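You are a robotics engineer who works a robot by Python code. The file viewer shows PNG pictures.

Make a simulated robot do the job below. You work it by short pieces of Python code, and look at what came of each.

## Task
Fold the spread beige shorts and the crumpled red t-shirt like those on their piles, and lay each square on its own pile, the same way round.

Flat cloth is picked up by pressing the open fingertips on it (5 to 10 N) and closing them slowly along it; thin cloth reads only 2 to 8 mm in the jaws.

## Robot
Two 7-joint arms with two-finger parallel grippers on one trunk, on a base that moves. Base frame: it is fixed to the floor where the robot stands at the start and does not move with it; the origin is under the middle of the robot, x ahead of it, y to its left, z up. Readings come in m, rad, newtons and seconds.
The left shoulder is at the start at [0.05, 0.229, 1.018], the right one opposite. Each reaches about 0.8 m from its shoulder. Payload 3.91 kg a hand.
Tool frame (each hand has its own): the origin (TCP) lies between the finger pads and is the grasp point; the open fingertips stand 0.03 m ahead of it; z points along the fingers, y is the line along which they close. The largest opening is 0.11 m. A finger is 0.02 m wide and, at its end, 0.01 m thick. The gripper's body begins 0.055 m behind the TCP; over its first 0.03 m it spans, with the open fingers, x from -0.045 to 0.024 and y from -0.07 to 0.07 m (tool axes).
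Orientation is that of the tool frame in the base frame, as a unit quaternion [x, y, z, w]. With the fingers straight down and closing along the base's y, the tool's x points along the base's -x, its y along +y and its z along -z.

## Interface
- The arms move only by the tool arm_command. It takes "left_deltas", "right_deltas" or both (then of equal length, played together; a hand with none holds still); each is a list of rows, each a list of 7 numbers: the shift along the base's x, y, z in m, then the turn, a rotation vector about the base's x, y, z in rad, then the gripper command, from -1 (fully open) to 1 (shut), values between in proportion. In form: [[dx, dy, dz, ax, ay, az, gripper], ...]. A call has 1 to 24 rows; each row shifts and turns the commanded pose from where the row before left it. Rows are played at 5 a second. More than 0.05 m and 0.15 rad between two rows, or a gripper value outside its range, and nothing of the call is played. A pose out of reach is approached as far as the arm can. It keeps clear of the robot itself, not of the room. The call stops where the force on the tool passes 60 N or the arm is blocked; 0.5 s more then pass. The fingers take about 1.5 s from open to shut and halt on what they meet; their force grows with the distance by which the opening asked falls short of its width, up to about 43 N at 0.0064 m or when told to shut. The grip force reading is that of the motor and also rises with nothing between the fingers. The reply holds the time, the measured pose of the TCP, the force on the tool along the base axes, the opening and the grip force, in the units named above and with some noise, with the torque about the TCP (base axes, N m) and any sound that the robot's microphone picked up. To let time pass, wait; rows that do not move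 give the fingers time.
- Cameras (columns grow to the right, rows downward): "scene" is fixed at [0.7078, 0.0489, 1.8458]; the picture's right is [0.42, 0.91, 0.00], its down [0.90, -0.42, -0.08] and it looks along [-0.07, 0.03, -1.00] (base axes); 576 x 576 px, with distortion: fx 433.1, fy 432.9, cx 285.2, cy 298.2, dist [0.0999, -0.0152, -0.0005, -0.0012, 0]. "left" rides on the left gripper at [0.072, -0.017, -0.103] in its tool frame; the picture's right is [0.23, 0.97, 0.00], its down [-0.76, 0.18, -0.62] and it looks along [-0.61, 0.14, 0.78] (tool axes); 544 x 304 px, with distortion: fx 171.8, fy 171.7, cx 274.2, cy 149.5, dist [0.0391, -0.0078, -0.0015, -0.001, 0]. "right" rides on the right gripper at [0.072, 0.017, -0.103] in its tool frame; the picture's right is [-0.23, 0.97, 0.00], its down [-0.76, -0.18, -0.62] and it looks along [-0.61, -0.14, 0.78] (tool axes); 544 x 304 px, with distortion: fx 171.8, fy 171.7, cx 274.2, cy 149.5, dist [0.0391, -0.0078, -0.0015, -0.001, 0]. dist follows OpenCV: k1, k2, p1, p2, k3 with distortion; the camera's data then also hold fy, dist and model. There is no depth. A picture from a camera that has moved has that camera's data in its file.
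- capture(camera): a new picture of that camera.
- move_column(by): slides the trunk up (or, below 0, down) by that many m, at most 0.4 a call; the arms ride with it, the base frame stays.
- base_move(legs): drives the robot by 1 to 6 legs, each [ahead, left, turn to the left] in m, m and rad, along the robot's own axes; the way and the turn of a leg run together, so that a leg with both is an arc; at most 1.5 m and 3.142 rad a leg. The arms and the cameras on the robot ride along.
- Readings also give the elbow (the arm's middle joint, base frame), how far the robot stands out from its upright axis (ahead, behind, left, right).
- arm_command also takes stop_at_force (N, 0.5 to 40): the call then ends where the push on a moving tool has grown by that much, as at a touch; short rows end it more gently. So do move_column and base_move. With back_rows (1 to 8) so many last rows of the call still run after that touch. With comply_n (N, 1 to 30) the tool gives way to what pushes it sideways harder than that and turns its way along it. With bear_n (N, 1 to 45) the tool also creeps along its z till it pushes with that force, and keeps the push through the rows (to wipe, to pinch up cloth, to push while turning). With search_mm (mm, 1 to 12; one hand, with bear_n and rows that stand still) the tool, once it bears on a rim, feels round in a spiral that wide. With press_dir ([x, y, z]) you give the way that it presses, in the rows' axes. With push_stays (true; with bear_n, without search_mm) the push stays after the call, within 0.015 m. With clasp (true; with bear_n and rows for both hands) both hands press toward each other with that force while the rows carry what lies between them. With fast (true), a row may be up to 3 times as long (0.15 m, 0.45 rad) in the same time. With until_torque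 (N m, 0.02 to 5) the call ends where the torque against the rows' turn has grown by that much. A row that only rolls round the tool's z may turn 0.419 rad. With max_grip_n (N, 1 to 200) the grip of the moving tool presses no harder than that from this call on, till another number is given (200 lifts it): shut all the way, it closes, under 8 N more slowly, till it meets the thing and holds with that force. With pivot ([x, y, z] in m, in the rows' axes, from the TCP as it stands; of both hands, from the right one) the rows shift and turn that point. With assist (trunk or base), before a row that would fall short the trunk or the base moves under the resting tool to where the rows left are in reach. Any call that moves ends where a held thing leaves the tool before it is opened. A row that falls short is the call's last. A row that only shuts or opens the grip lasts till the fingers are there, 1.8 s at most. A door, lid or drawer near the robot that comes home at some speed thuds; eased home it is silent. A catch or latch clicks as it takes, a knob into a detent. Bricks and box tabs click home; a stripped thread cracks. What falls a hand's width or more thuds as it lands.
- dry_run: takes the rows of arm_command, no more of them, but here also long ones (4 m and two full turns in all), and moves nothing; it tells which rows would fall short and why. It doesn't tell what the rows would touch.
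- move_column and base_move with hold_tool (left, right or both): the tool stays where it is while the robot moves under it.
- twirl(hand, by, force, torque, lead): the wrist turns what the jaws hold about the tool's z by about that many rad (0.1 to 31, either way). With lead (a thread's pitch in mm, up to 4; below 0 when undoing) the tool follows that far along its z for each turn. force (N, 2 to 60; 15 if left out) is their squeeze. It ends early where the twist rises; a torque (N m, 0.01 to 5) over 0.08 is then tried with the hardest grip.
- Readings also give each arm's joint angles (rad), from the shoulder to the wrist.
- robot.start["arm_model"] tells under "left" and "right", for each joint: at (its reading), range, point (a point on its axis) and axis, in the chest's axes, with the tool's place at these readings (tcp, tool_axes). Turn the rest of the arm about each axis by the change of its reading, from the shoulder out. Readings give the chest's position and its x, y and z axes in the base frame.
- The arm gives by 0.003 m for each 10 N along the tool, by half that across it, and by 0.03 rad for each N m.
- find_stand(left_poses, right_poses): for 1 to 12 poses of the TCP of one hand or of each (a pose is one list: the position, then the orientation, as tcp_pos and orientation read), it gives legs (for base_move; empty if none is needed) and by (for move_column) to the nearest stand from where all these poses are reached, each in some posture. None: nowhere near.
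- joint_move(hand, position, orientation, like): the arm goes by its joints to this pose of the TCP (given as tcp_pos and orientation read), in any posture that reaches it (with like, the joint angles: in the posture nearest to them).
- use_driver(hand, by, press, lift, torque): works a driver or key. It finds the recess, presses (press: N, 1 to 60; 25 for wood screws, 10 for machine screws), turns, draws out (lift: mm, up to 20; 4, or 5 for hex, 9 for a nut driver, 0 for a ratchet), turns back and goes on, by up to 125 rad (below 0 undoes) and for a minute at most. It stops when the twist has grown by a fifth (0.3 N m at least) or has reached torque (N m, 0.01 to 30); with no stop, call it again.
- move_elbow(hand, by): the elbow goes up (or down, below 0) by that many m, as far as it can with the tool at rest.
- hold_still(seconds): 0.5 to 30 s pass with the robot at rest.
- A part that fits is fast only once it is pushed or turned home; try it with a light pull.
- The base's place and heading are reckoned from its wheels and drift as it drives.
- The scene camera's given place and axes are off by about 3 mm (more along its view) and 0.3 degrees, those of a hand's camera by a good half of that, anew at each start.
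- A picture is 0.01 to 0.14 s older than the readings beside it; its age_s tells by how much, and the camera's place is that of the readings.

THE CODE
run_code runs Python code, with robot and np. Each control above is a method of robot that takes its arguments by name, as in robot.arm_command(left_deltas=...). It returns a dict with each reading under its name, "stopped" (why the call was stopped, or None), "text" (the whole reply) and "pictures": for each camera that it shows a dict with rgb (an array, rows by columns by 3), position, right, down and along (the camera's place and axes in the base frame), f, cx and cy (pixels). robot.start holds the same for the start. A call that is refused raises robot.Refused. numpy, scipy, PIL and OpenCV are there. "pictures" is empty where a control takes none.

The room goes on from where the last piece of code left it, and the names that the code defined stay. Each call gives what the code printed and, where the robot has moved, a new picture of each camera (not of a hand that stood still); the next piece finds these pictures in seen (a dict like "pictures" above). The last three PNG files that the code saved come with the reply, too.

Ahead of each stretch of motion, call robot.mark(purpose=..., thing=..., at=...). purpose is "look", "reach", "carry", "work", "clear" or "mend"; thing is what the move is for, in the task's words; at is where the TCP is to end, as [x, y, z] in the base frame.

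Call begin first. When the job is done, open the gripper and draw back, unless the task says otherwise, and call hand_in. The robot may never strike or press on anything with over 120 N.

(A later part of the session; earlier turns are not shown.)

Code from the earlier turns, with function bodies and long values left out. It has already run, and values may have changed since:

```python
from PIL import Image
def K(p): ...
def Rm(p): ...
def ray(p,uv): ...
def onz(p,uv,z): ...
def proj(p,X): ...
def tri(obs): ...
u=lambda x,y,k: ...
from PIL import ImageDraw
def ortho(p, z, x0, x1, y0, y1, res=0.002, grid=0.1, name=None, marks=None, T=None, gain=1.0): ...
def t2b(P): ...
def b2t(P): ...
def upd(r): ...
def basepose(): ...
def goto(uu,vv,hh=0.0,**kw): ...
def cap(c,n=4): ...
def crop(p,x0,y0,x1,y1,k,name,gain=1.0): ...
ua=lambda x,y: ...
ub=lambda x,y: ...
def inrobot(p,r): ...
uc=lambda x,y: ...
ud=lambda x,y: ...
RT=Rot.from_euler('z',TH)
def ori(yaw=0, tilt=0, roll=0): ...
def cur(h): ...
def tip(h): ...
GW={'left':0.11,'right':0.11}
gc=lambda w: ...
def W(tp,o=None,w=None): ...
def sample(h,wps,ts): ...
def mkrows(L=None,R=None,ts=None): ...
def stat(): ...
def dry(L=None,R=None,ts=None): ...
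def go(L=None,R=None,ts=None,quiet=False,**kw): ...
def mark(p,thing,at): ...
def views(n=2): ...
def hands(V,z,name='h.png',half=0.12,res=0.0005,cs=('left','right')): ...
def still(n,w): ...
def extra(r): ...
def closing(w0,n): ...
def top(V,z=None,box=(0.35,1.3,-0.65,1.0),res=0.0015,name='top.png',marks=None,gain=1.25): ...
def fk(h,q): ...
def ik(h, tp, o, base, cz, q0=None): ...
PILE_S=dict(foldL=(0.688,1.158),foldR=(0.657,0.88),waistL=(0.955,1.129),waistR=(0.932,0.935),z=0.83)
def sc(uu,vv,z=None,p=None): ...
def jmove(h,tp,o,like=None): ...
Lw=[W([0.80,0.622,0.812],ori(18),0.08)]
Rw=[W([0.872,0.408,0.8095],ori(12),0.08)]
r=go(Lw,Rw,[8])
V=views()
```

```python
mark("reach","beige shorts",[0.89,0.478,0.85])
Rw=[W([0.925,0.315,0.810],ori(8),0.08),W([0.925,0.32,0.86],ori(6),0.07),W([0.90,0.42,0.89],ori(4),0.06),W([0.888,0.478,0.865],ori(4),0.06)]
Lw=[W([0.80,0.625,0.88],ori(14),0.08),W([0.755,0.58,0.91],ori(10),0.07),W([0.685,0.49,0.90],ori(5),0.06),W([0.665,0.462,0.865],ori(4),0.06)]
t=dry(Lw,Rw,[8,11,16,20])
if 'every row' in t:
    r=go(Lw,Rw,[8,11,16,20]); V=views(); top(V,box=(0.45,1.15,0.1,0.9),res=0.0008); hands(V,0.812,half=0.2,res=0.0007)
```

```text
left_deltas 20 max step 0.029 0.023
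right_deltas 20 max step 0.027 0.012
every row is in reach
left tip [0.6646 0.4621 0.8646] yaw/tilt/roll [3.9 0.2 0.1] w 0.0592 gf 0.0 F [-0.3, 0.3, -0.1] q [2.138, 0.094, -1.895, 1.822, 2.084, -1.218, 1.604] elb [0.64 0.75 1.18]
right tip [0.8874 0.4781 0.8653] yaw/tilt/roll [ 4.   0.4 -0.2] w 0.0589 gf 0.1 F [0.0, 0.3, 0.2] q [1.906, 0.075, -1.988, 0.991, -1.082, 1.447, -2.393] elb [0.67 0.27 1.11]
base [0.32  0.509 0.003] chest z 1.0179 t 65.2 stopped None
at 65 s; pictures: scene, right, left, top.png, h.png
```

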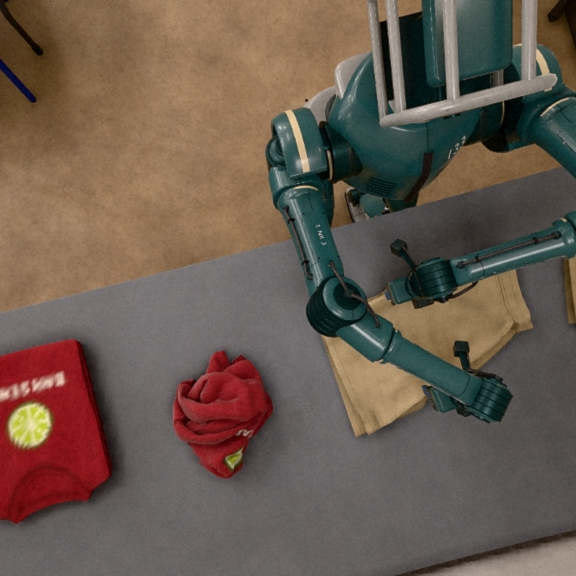

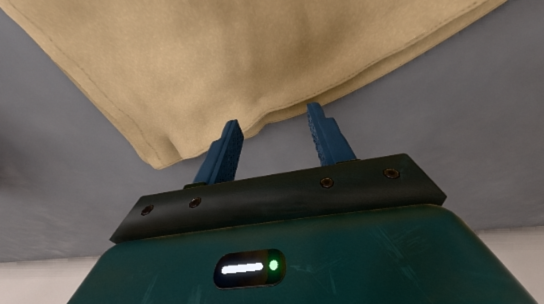

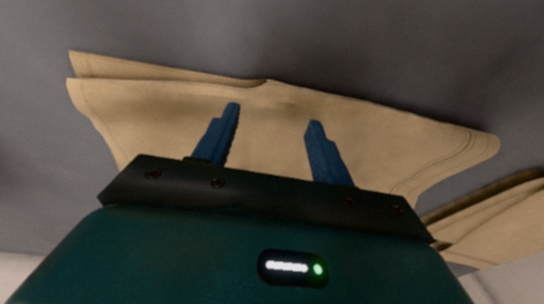

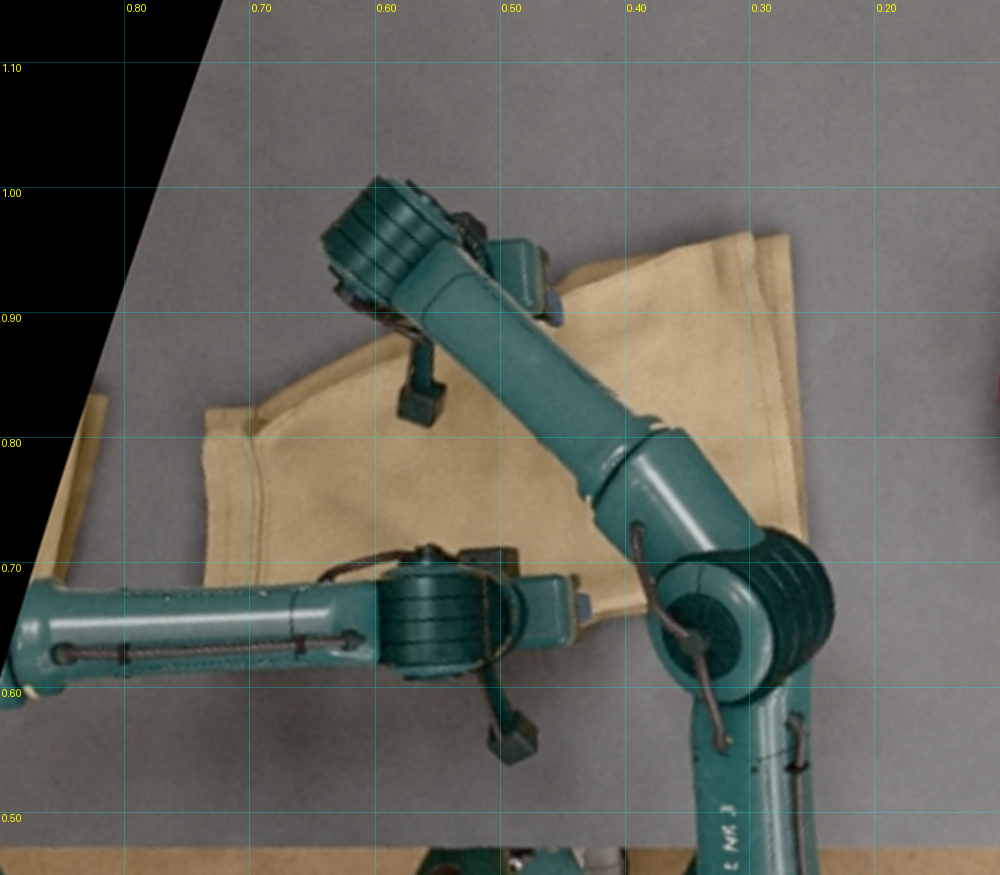

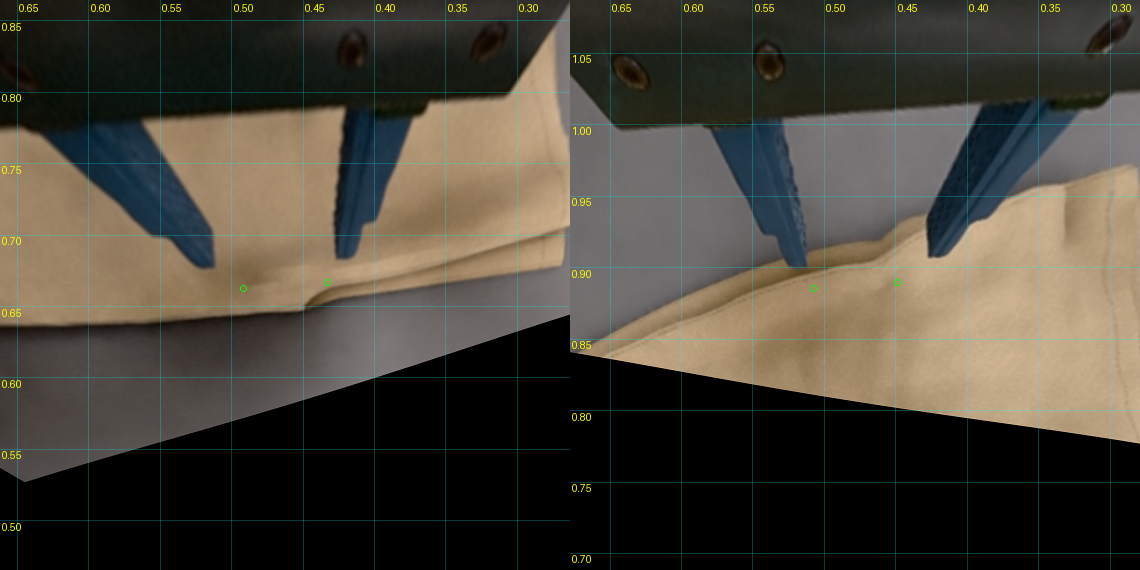

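```python
mark("reach","beige shorts",[0.878,0.475,0.805])
r=go([W([0.679,0.465,0.814],ori(3),0.06)],[W([0.877,0.475,0.812],ori(3),0.06)],[5],quiet=True)
r=upd(robot.arm_command(left_deltas=still(8,0.06),right_deltas=still(8,0.06),bear_n=8)); extra(r); stat()
if min(r['left_force'][2],r['right_force'][2])>5:
    r=upd(robot.arm_command(left_deltas=closing(0.06,9),right_deltas=closing(0.06,9),bear_n=8)); extra(r); GW.update(left=0,right=0); stat()
    V=views(); crop(V['left'],170,30,400,200,4,'a.png');crop(V['right'],170,30,400,200,4,'b.png')
```

```text
left tip [0.6799 0.4653 0.8065] yaw/tilt/roll [ 2.9  0.1 -0.2] w 0.0592 gf 0.1 F [0.1, 0.8, 7.5] q [2.04, 0.068, -2.0, 1.806, 1.979, -1.112, 1.587] elb [0.65 0.74 1.15]
right tip [0.8778 0.4743 0.8037] yaw/tilt/roll [3.  0.2 0.1] w 0.0589 gf 0.0 F [-0.8, -0.7, 7.8] q [1.838, 0.103, -2.054, 1.091, -1.112, 1.311, -2.328] elb [0.67 0.26 1.09]
base [0.32  0.509 0.003] chest z 1.0177 t 68.5 stopped None
left tip [0.6804 0.465  0.8073] yaw/tilt/roll [ 3.1  0.4 -0.3] w 0.0084 gf 15.2 F [1.2, -1.4, 6.3] q [2.039, 0.07, -1.995, 1.806, 1.976, -1.115, 1.593] elb [0.65 0.74 1.15]
right tip [0.8778 0.4749 0.8038] yaw/tilt/roll [ 2.7 -0.1  0.3] w 0.0077 gf 41.5 F [-0.7, -0.7, 8.0] q [1.834, 0.103, -2.047, 1.084, -1.11, 1.316, -2.33] elb [0.67 0.26 1.09]
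base [0.32  0.509 0.003] chest z 1.0177 t 77.0 stopped None
at 77 s; pictures: scene, right, left, a.png, b.png
```

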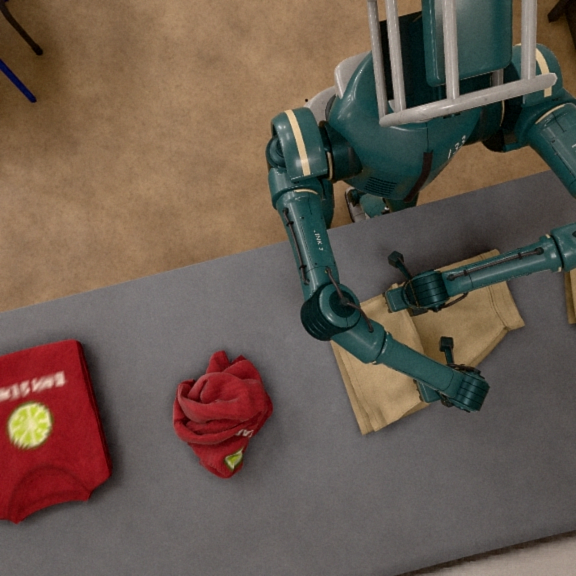

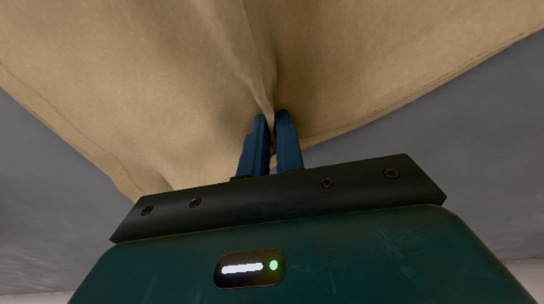

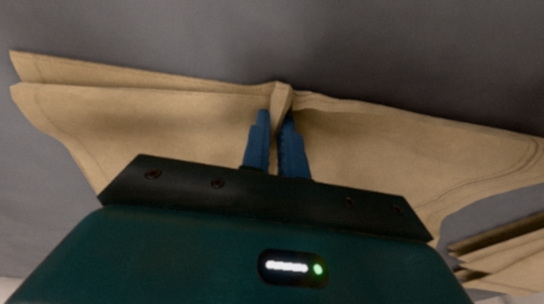

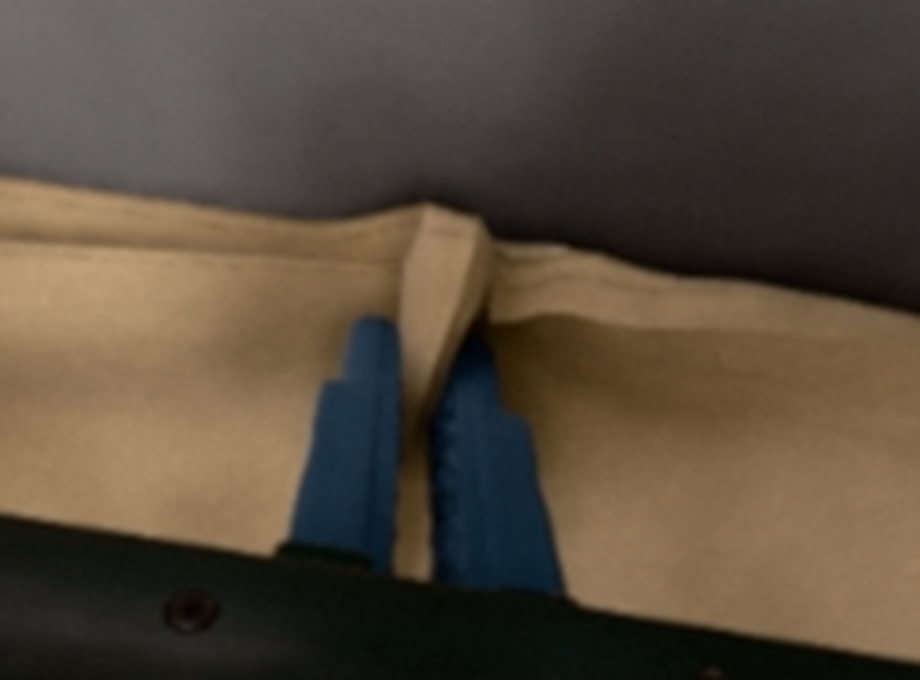

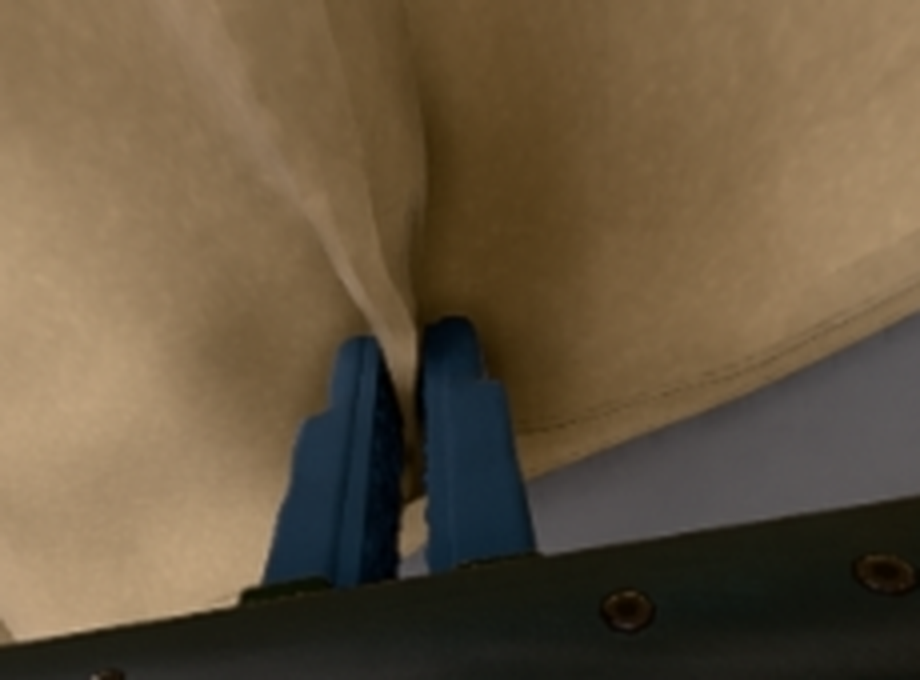

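```python
mark("carry","beige shorts",[0.70,1.02,0.86])
r=upd(robot.move_column(by=0.14)); extra(r); stat()
def pair(mid,ang,half,z,roll=0,tilt=0,w=None,yaw=None):
    d=np.array([np.cos(np.radians(ang)),np.sin(np.radians(ang)),0])*half; m=np.array([mid[0],mid[1],z]); o=ori(ang if yaw is None else yaw,tilt,roll)
    return W(m-d,o,w),W(m+d,o,w)
ws=[pair((0.775,0.47),3,0.099,1.05),pair((0.76,0.48),-15,0.099,1.14,5),pair((0.745,0.495),-42,0.099,1.15,18),pair((0.735,0.505),-70,0.099,1.15,32),pair((0.73,0.51),-96.4,0.099,1.15,42)]
Lw=[a for a,b in ws];Rw=[b for a,b in ws]
t=dry(Lw,Rw,[4,9,14,19,24])
```

```text
left tip [0.6803 0.4649 0.9432] yaw/tilt/roll [ 3.1  0.  -0.2] w 0.0081 gf 13.6 F [0.3, 0.3, -0.5] q [2.026, 0.066, -1.997, 1.806, 1.965, -1.115, 1.599] elb [0.65 0.74 1.29]
right tip [0.8777 0.4749 0.9381] yaw/tilt/roll [ 2.7 -0.4  0.3] w 0.0074 gf 40.6 F [-0.2, 0.0, -0.8] q [1.827, 0.103, -2.054, 1.087, -1.112, 1.307, -2.328] elb [0.68 0.26 1.23]
base [0.32  0.509 0.003] chest z 1.1583 t 79.2 stopped None
left_deltas 24 max step 0.03 0.109
right_deltas 24 max step 0.032 0.109
every row is in reach
at 79 s; pictures: scene, right, left
```

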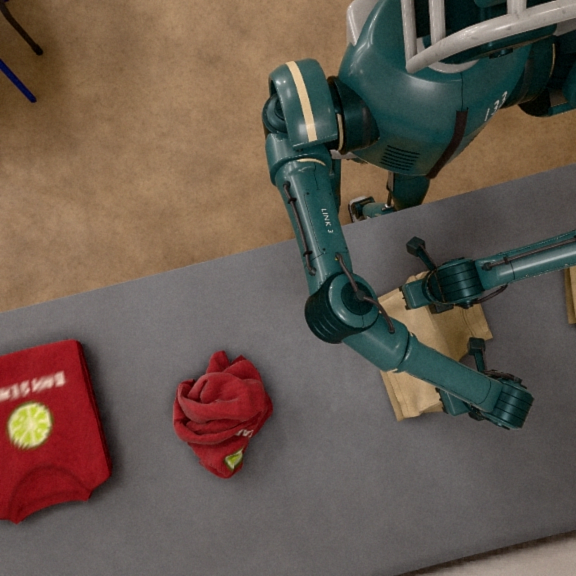

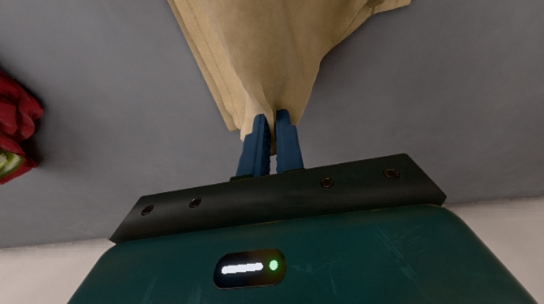

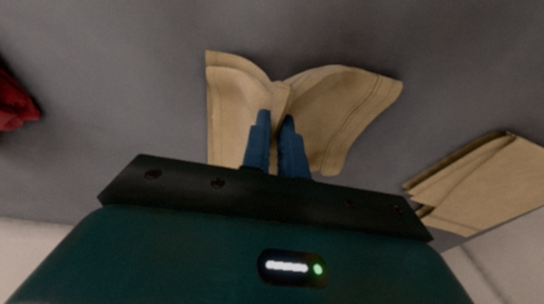

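```python
r=go(Lw,Rw,[4,9,14,19,24]); V=views()
for tp,h in [((0.95,1.09,1.10),'left'),((0.93,0.895,1.10),'right'),((0.709,1.12,0.845),'left'),((0.687,0.923,0.845),'right')]:
    print(h,ik(h,tp,ori(-96.4,0,45),[0.32,0.90,0],1.158))
```

```text
left tip [0.7398 0.6089 1.1509] yaw/tilt/roll [-96.4  -0.2  41.9] w 0.0077 gf 11.7 F [-0.6, -0.6, -2.1] q [2.238, 0.716, -1.625, 2.272, 1.477, -1.456, -0.099] elb [0.57 0.92 1.31]
right tip [0.7196 0.4119 1.1503] yaw/tilt/roll [-96.5   0.3  41.8] w 0.0068 gf 38.1 F [0.2, 0.4, -1.2] q [2.632, 0.494, -1.955, 2.258, -1.464, 1.3, 0.201] elb [0.52 0.15 1.4 ]
base [0.32  0.509 0.003] chest z 1.1576 t 85.2 stopped None
left (array([ 1.97,  0.76, -1.81,  1.68,  1.25, -1.05, -0.63]), 0.0, array([0.59, 1.33, 1.25]))
right (array([ 2.21,  0.08, -2.11,  1.46, -1.68,  1.09, -0.04]), 0.0, array([0.63, 0.66, 1.33]))
left (array([ 1.45,  1.15, -2.21,  2.46,  0.06, -1.14,  0.15]), 0.0, array([0.51, 1.41, 1.13]))
right (array([ 1.8 , -0.27, -2.27,  2.05, -2.22,  1.45,  1.07]), 0.0, array([0.66, 0.77, 1.21]))
at 86 s; pictures: scene, right, left
```

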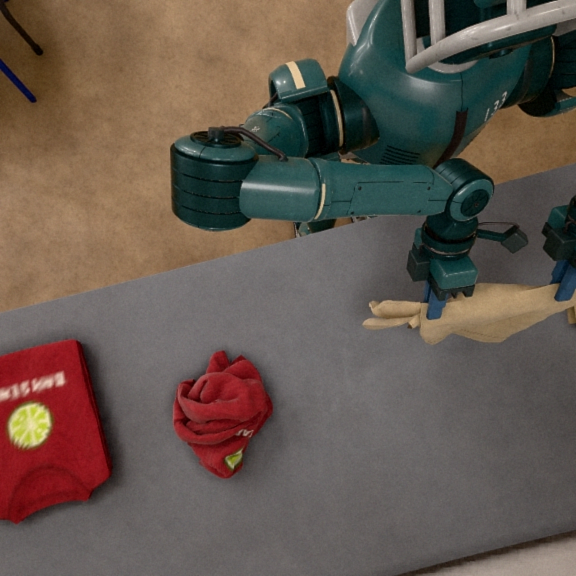

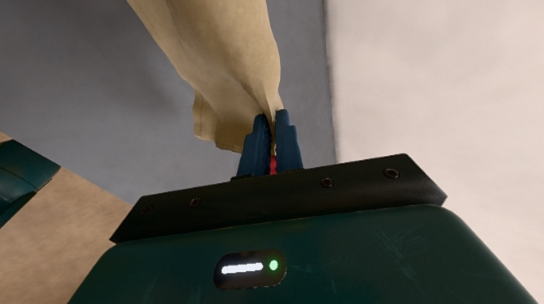

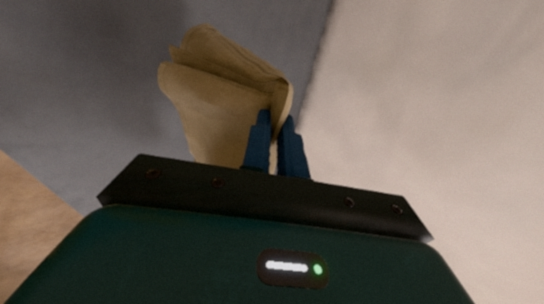

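```python
for z in (0.89,0.91,0.95): print(z,np.round(b2t(onz(V['left'],[(205,25),(190,28),(160,68),(170,48)],z)),3).tolist(),np.round(b2t(onz(V['right'],[(195,135),(240,152),(197,95)],z)),3).tolist())
crop(V['left'],130,0,330,180,5,'a.png',gain=1.5);crop(V['scene'],340,250,576,370,5,'b.png')
r=goto(0.225,0.985); extra(r); stat()
V=views()
A=ortho(V['left'],0.83,0.5,1.1,0.7,1.25,res=0.001,T=t2b,grid=0.05,gain=1.3,marks=[PILE_S[k] for k in('foldL','foldR','waistL','waistR')]);B=ortho(V['right'],0.83,0.5,1.1,0.7,1.25,res=0.001,T=t2b,grid=0.05,gain=1.3,marks=[PILE_S[k] for k in('foldL','foldR','waistL','waistR')])
Image.fromarray(np.hstack([np.array(A),np.array(B)])).save('c.png')
```

```text
0.89 [[0.805, 0.628, 0.89], [0.779, 0.623, 0.89], [0.719, 0.566, 0.89], [0.742, 0.595, 0.89]] [[0.681, 0.323, 0.89], [0.743, 0.212, 0.89], [0.733, 0.388, 0.89]]
0.91 [[0.796, 0.631, 0.91], [0.771, 0.627, 0.91], [0.715, 0.573, 0.91], [0.736, 0.6, 0.91]] [[0.68, 0.332, 0.91], [0.739, 0.227, 0.91], [0.728, 0.394, 0.91]]
0.95 [[0.778, 0.639, 0.95], [0.756, 0.635, 0.95], [0.706, 0.587, 0.95], [0.725, 0.611, 0.95]] [[0.677, 0.35, 0.95], [0.729, 0.257, 0.95], [0.72, 0.405, 0.95]]
left tip [0.6479 1.0816 1.1507] yaw/tilt/roll [-96.4  -0.2  41.9] w 0.0077 gf 11.6 F [-0.1, -0.5, -2.2] q [2.238, 0.717, -1.625, 2.272, 1.477, -1.456, -0.099] elb [0.47 1.4  1.31]
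right tip [0.6268 0.8848 1.1509] yaw/tilt/roll [-96.5   0.3  41.8] w 0.0068 gf 37.6 F [0.3, 0.3, -1.1] q [2.632, 0.494, -1.953, 2.258, -1.463, 1.3, 0.199] elb [0.42 0.62 1.4 ]
base [0.23  0.98  0.004] chest z 1.1579 t 91.5 stopped None
at 92 s; pictures: scene, right, left, a.png, b.png, c.png
```

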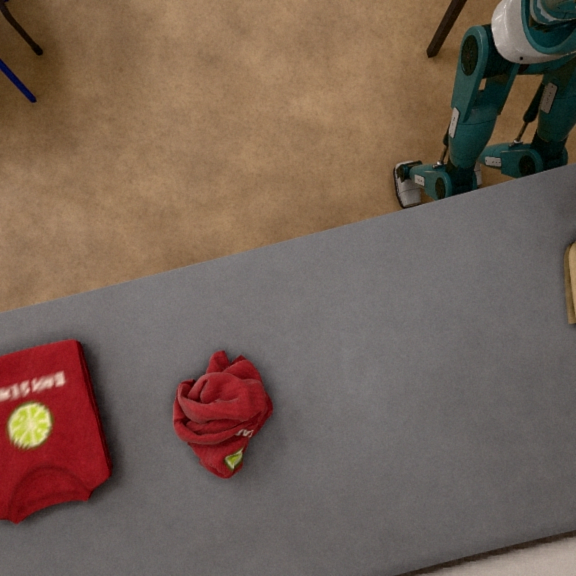

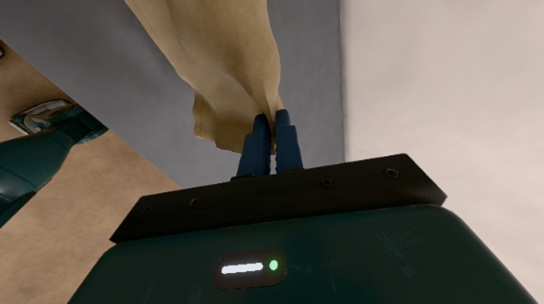

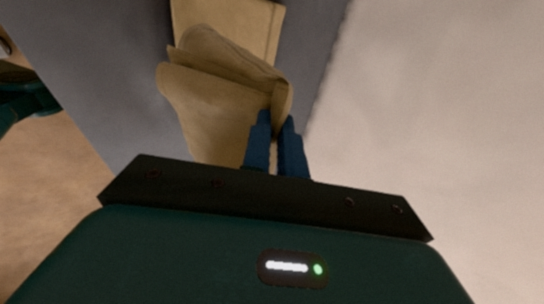

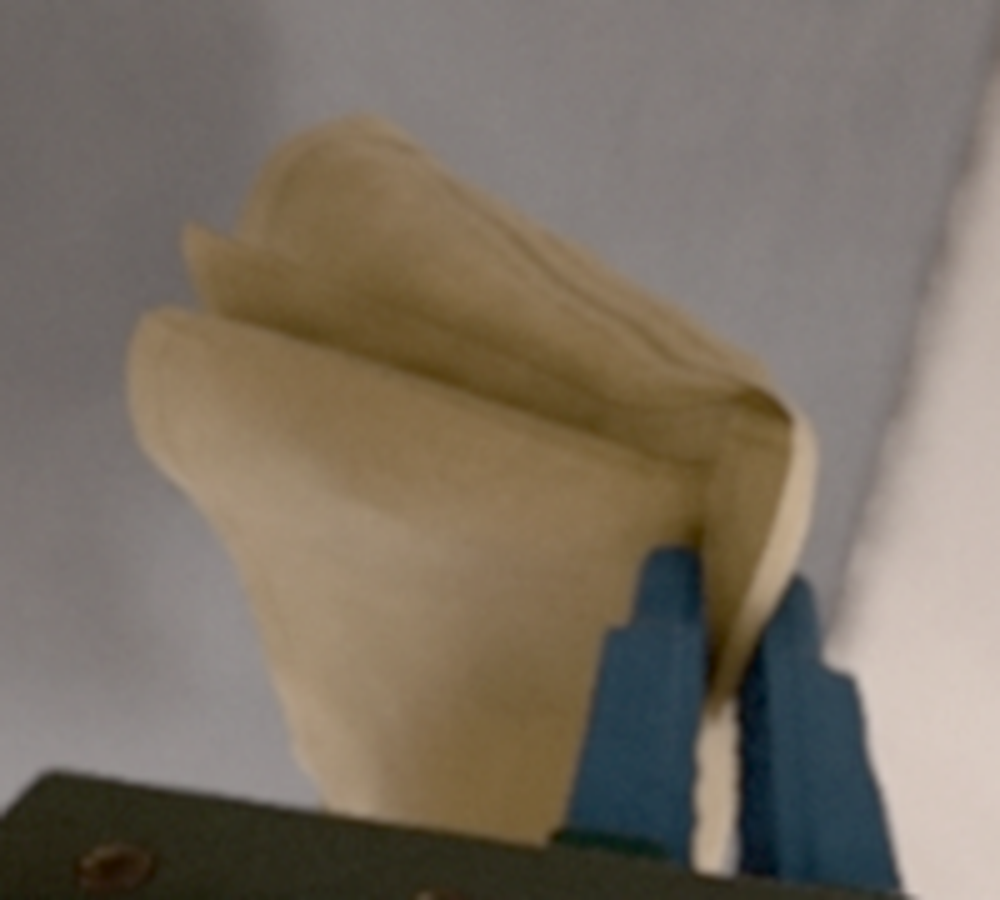

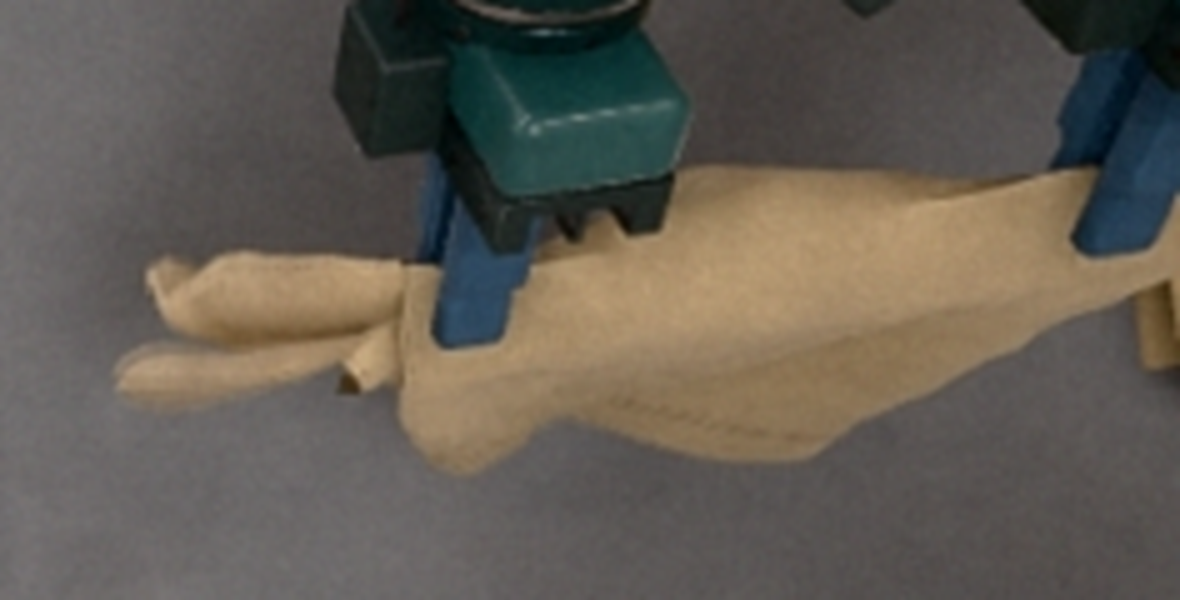

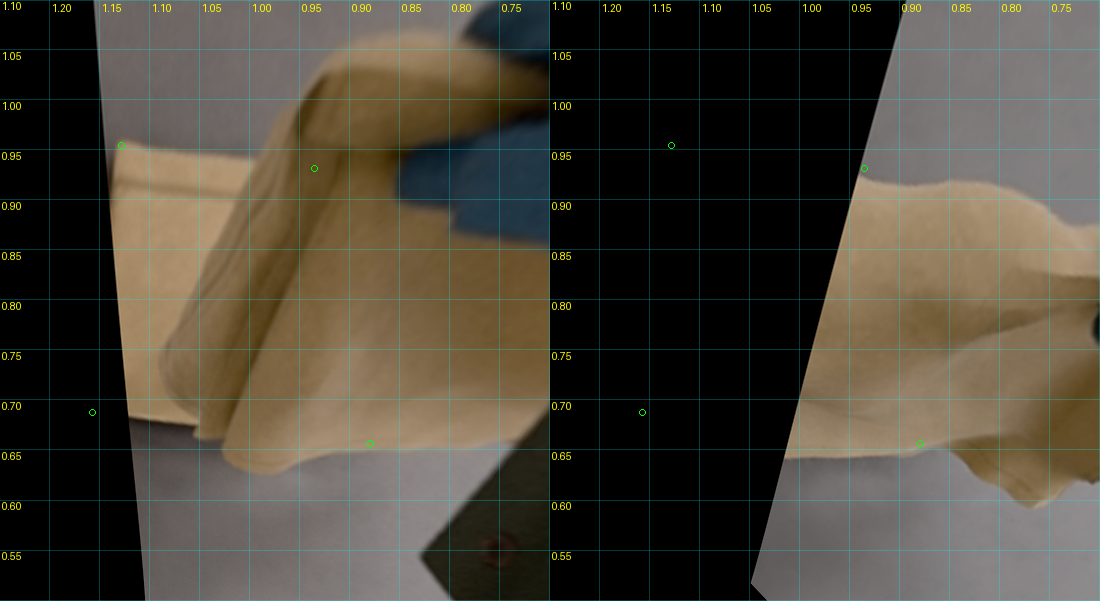

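```python
dP=np.array([np.cos(np.radians(-6.4)),np.sin(np.radians(-6.4))]); mid0=np.array([0.702,1.028])
seq=[(0.12,1.14,42),(0.235,1.10,42),(0.21,1.06,44),(0.14,1.00,48),(0.06,0.92,54),(0.02,0.875,58)]
ws=[pair(mid0+dP*s_,-96.4,0.099,z,ro) for s_,z,ro in seq]
Lw=[a for a,b in ws];Rw=[b for a,b in ws]; ts=[6,11,13,16,21,24]
t=dry(Lw,Rw,ts)
if 'every row' in t:
    mark("carry","beige shorts",[0.712,1.126,0.85])
    r=go(Lw,Rw,ts); V=views()
    pm=[PILE_S[k] for k in('foldL','foldR','waistL','waistR')]
    A=ortho(V['left'],0.835,0.5,1.1,0.7,1.25,res=0.001,T=t2b,grid=0.05,gain=1.3,marks=pm);B=ortho(V['right'],0.835,0.5,1.1,0.7,1.25,res=0.001,T=t2b,grid=0.05,gain=1.3,marks=pm)
    Image.fromarray(np.hstack([np.array(A),np.array(B)])).save('c.png')
```

```text
left_deltas 24 max step 0.035 0.023
right_deltas 24 max step 0.035 0.023
every row is in reach
left tip [0.7335 1.1246 0.8749] yaw/tilt/roll [-96.6   0.2  57.8] w 0.0074 gf 11.1 F [-0.3, -1.0, -1.4] q [1.408, 0.796, -2.018, 2.161, 0.042, -1.197, 0.239] elb [0.51 1.42 1.11]
right tip [0.71   0.9271 0.8755] yaw/tilt/roll [-96.7  -0.1  57.9] w 0.0068 gf 37.0 F [0.5, 0.0, -0.2] q [1.772, 0.059, -2.363, 2.03, -2.588, 1.485, 0.902] elb [0.59 0.75 1.21]
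base [0.23  0.98  0.004] chest z 1.1587 t 98.5 stopped None
at 99 s; pictures: scene, right, left, c.png
```

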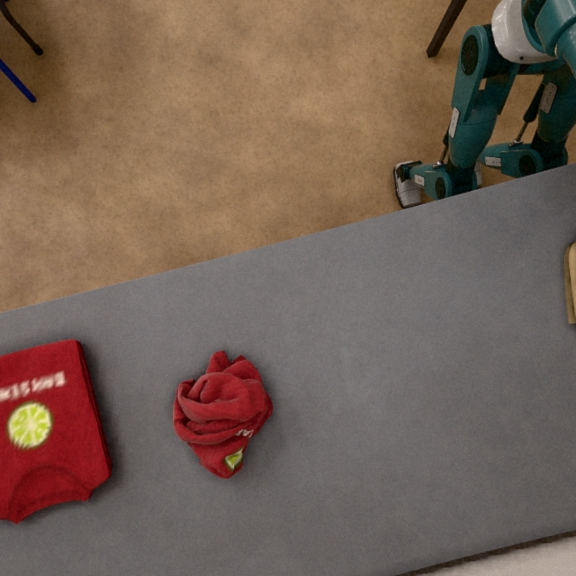

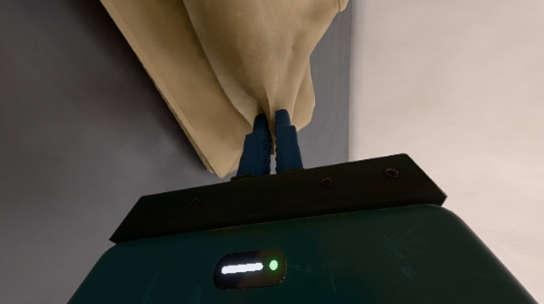

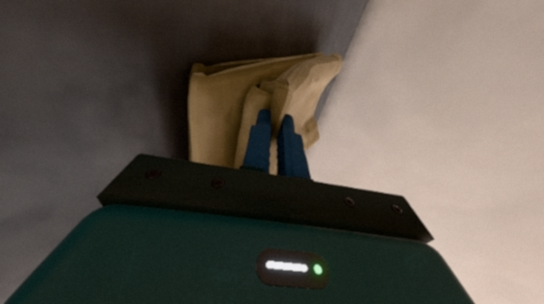

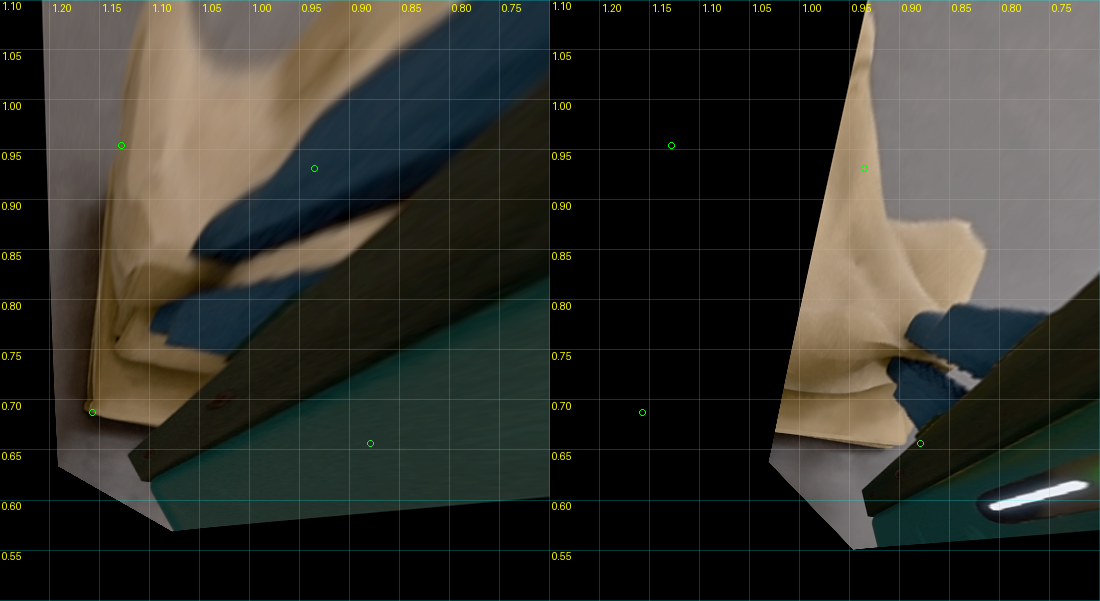

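```python
V=views(5)
def ann(p,pts,box,k,name,gain=1.4,lines=None):
    x0,y0,x1,y1=box; crop(p,x0,y0,x1,y1,k,name,gain); I=Image.open(name); d=ImageDraw.Draw(I)
    for q in proj(p,t2b(np.array(pts,float))):
        x=(q[0]+.5-x0)*k;y=(q[1]+.5-y0)*k; d.ellipse([x-4,y-4,x+4,y+4],outline=(0,255,0))
    I.save(name)
pm3=[(*PILE_S[k],0.83) for k in('foldL','foldR','waistL','waistR')]
ann(V['left'],pm3,(170,30,370,190),6,'a.png',1.7); ann(V['right'],pm3,(90,0,370,190),4,'b.png',1.3)
```

```text
at 99 s; pictures: a.png, b.png
```

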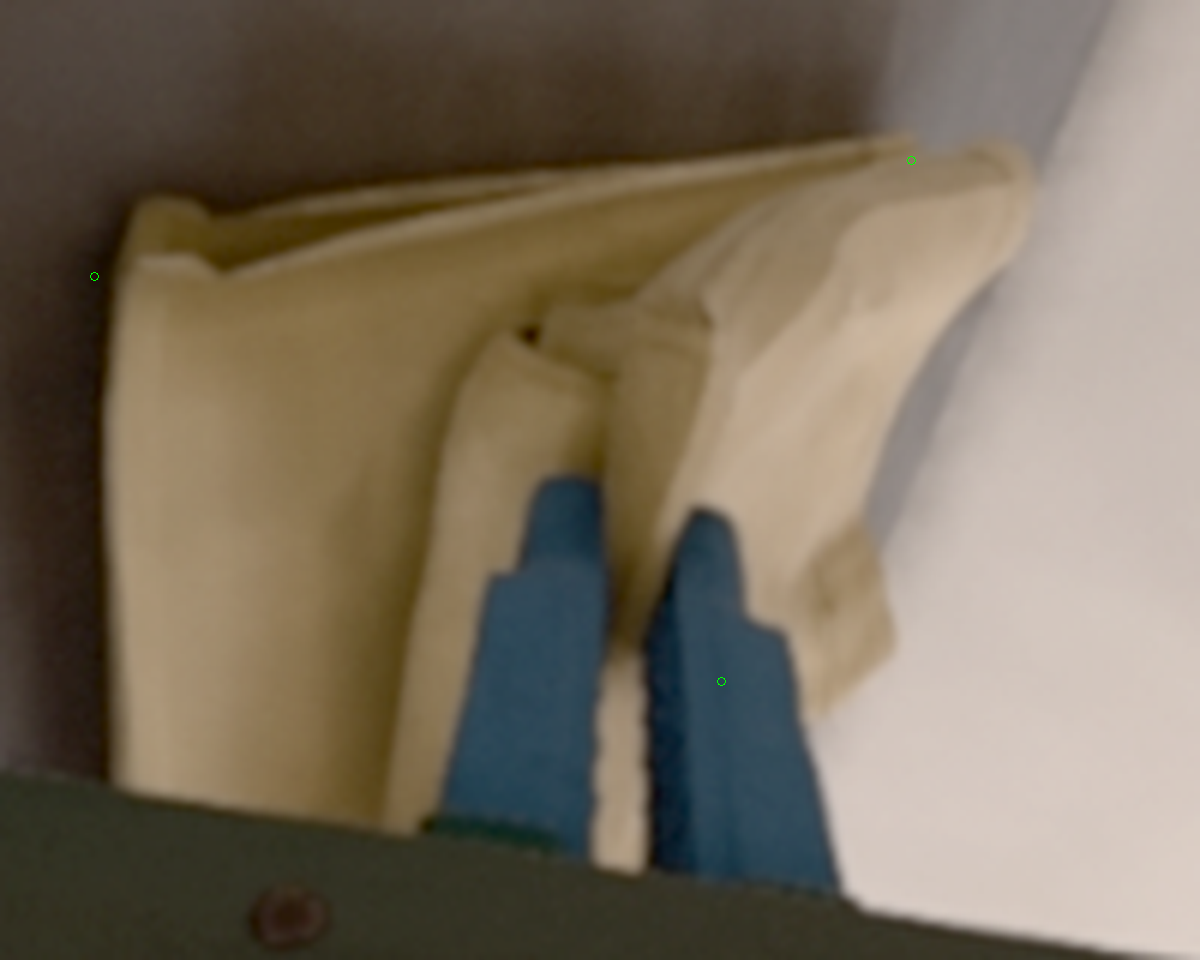

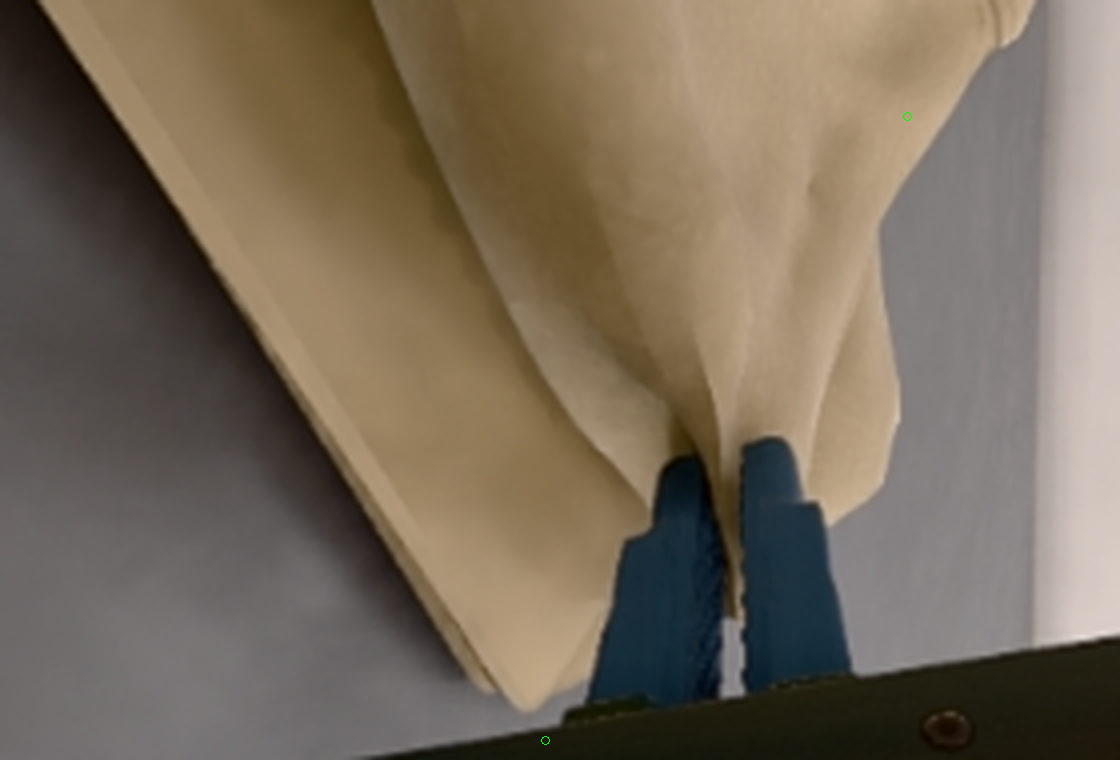

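```python
stat()
seq=[(0.004,0.862,60),(-0.002,0.852,60)]
ws=[pair(mid0+np.array([0,0.002])+dP*s_,-96.4,0.099,z,ro) for s_,z,ro in seq]
Lw=[a for a,b in ws];Rw=[b for a,b in ws]; ts=[3,5]
t=dry(Lw,Rw,ts)
if 'every row' in t:
    mark("carry","beige shorts",[0.712,1.128,0.852])
    r=go(Lw,Rw,ts); V=views(3)
    ann(V['left'],pm3,(170,30,370,190),6,'a.png',1.7); ann(V['right'],pm3,(90,0,370,190),4,'b.png',1.3)
```

```text
left tip [0.7335 1.1246 0.8749] yaw/tilt/roll [-96.6   0.2  57.8] w 0.0074 gf 11.1 F [-0.3, -1.0, -1.4] q [1.408, 0.796, -2.018, 2.161, 0.042, -1.197, 0.239] elb [0.51 1.42 1.11]
right tip [0.71   0.9271 0.8755] yaw/tilt/roll [-96.7  -0.1  57.9] w 0.0068 gf 37.0 F [0.5, 0.0, -0.2] q [1.772, 0.059, -2.363, 2.03, -2.588, 1.485, 0.902] elb [0.59 0.75 1.21]
base [0.23  0.98  0.004] chest z 1.1587 t 98.5 stopped None
left_deltas 5 max step 0.008 0.013
right_deltas 5 max step 0.008 0.012
every row is in reach
left tip [0.7119 1.1283 0.8521] yaw/tilt/roll [-96.3  -0.3  60.5] w 0.0077 gf 11.5 F [0.6, -1.0, -1.3] q [1.33, 0.792, -2.073, 2.18, -0.127, -1.267, 0.316] elb [0.5  1.42 1.09]
right tip [0.69   0.9324 0.8512] yaw/tilt/roll [-96.5  -0.   60.2] w 0.0068 gf 36.3 F [0.4, -0.5, 0.2] q [1.682, -0.007, -2.402, 2.019, -2.646, 1.588, 0.976] elb [0.59 0.77 1.18]
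base [0.23  0.98  0.004] chest z 1.1579 t 99.9 stopped None
at 100 s; pictures: scene, right, left, a.png, b.png
```

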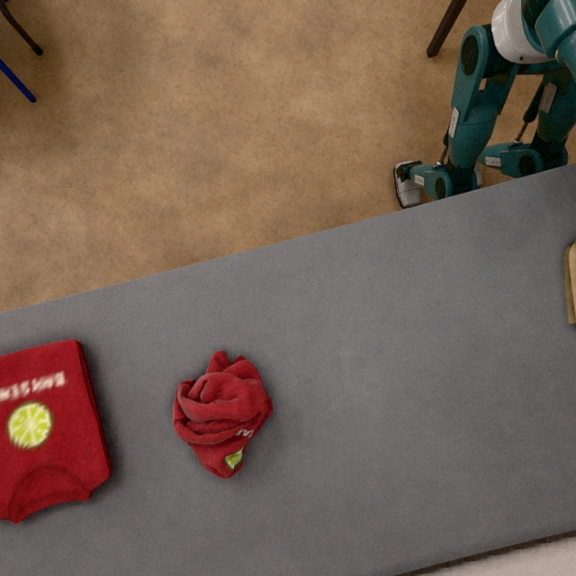

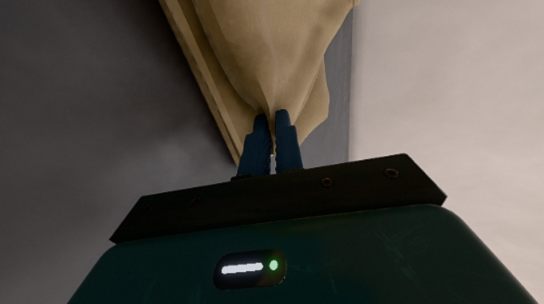

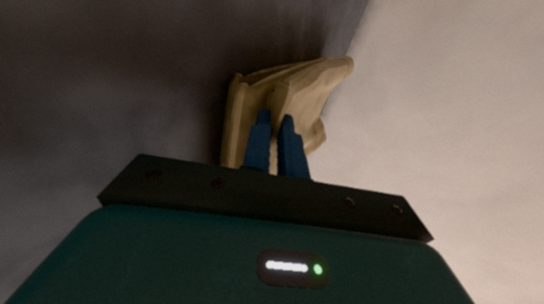

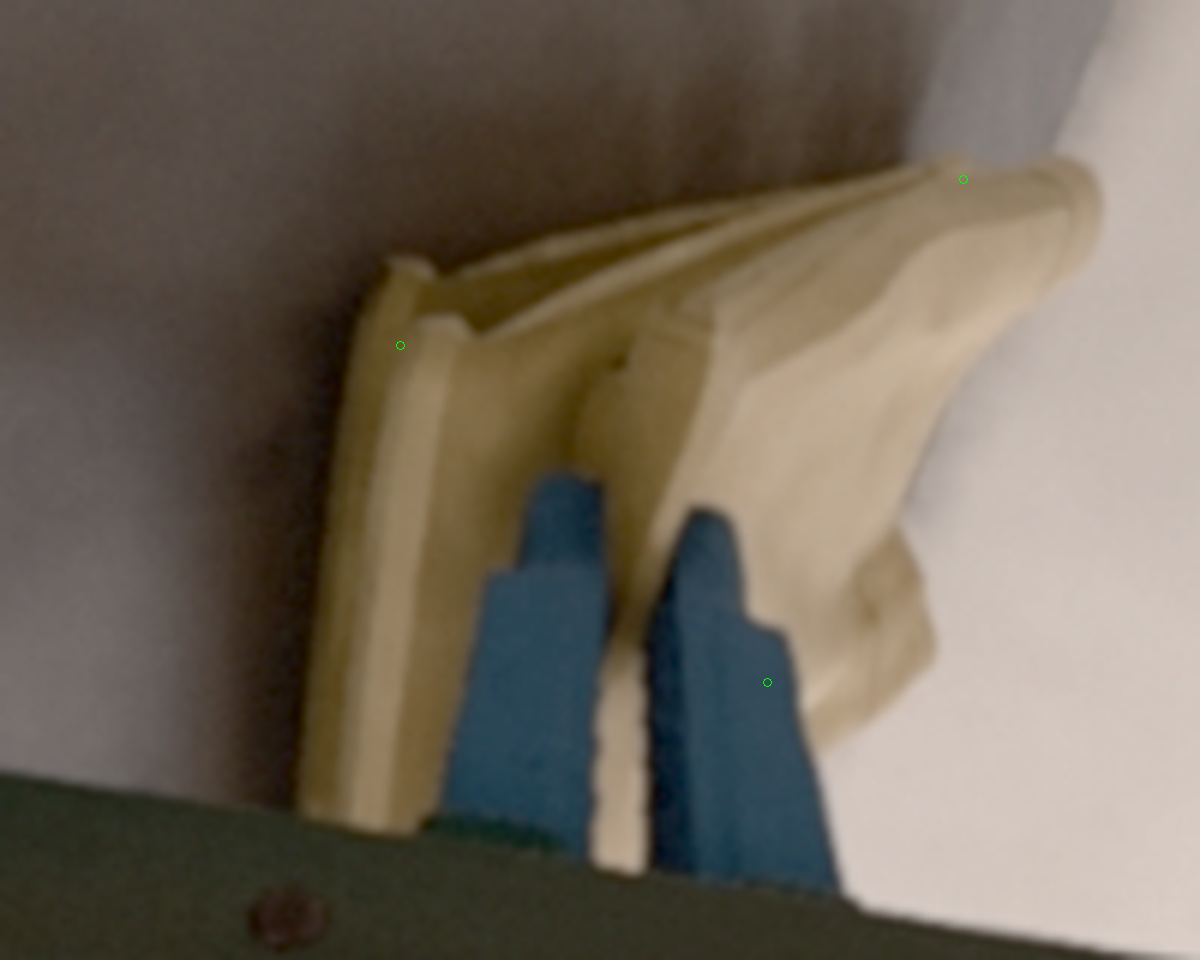

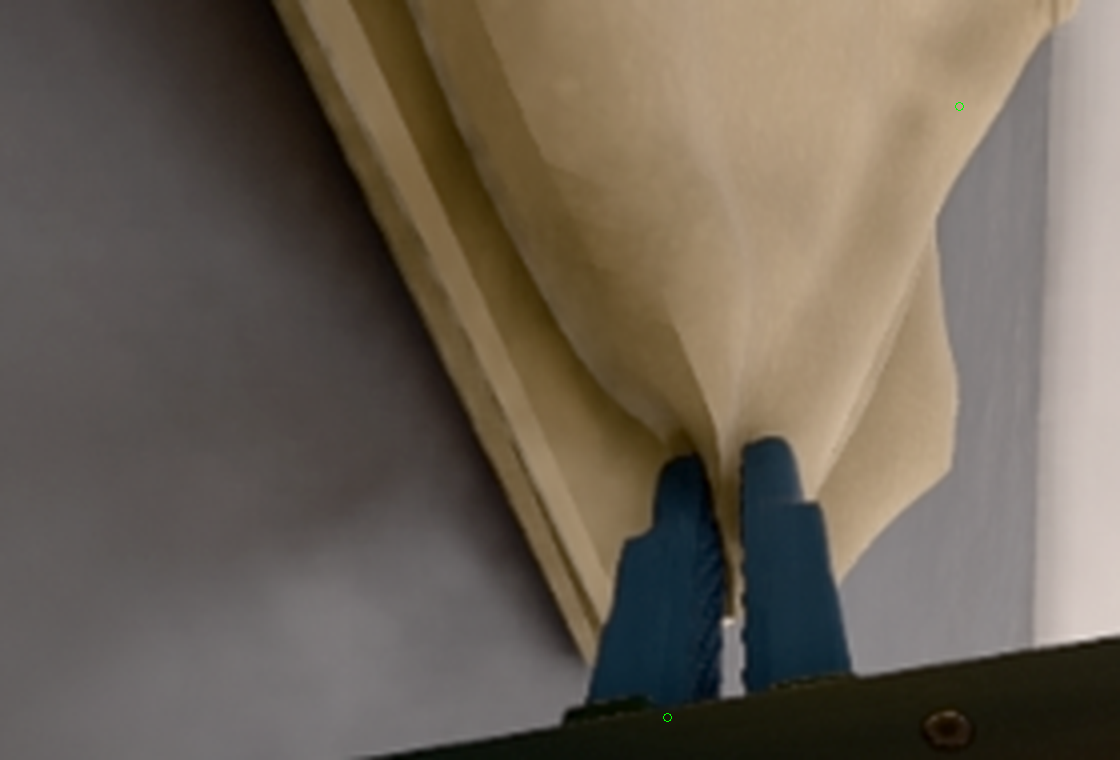

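```python
mark("clear","beige shorts",[0.60,1.08,1.03])
tl,tr=tip('left'),tip('right'); bk=np.r_[-dP,0]
Lw=[W(tl,None,0.025),W(tl+bk*0.05+[0,0,0.006],None,0.03),W(tl+bk*0.075+[0,0,0.06],ori(-85,0,45),0.05),W([0.63,1.12,1.02],ori(-45,0,15),0.10),W([0.66,1.10,1.06],ori(-6,0,0),0.11)]
Rw=[W(tr,None,0.025),W(tr+bk*0.05+[0,0,0.006],None,0.03),W(tr+bk*0.075+[0,0,0.06],ori(-85,0,45),0.05),W([0.62,0.86,1.02],ori(-45,0,15),0.10),W([0.66,0.80,1.06],ori(-6,0,0),0.11)]
ts=[2,6,10,18,24]
t=dry(Lw,Rw,ts)
if 'every row' in t:
    r=go(Lw,Rw,ts); V=views(4)
    A=ortho(V['left'],0.845,0.58,1.05,0.72,1.25,res=0.0008,T=t2b,grid=0.05,gain=1.3,marks=pm);B=ortho(V['right'],0.845,0.58,1.05,0.72,1.25,res=0.0008,T=t2b,grid=0.05,gain=1.3,marks=pm)
    Image.fromarray(np.hstack([np.array(A),np.array(B)])).save('c.png')
```

```text
left_deltas 24 max step 0.019 0.121
right_deltas 24 max step 0.021 0.121
every row is in reach
left tip [0.6594 1.0995 1.0598] yaw/tilt/roll [-6.  -0.2 -0.3] w 0.1097 gf 0.0 F [0.0, 0.3, -0.2] q [1.796, 0.604, -1.463, 1.785, 1.812, -1.758, 1.108] elb [0.54 1.37 1.22]
right tip [0.6592 0.7999 1.0607] yaw/tilt/roll [-5.5 -0.2  0.1] w 0.11 gf 0.0 F [-0.2, 0.3, 0.1] q [2.253, 0.712, -2.046, 1.836, -1.082, 1.456, -2.07] elb [0.48 0.56 1.31]
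base [0.23  0.98  0.004] chest z 1.1577 t 110.2 stopped None
at 110 s; pictures: scene, right, left, c.png
```

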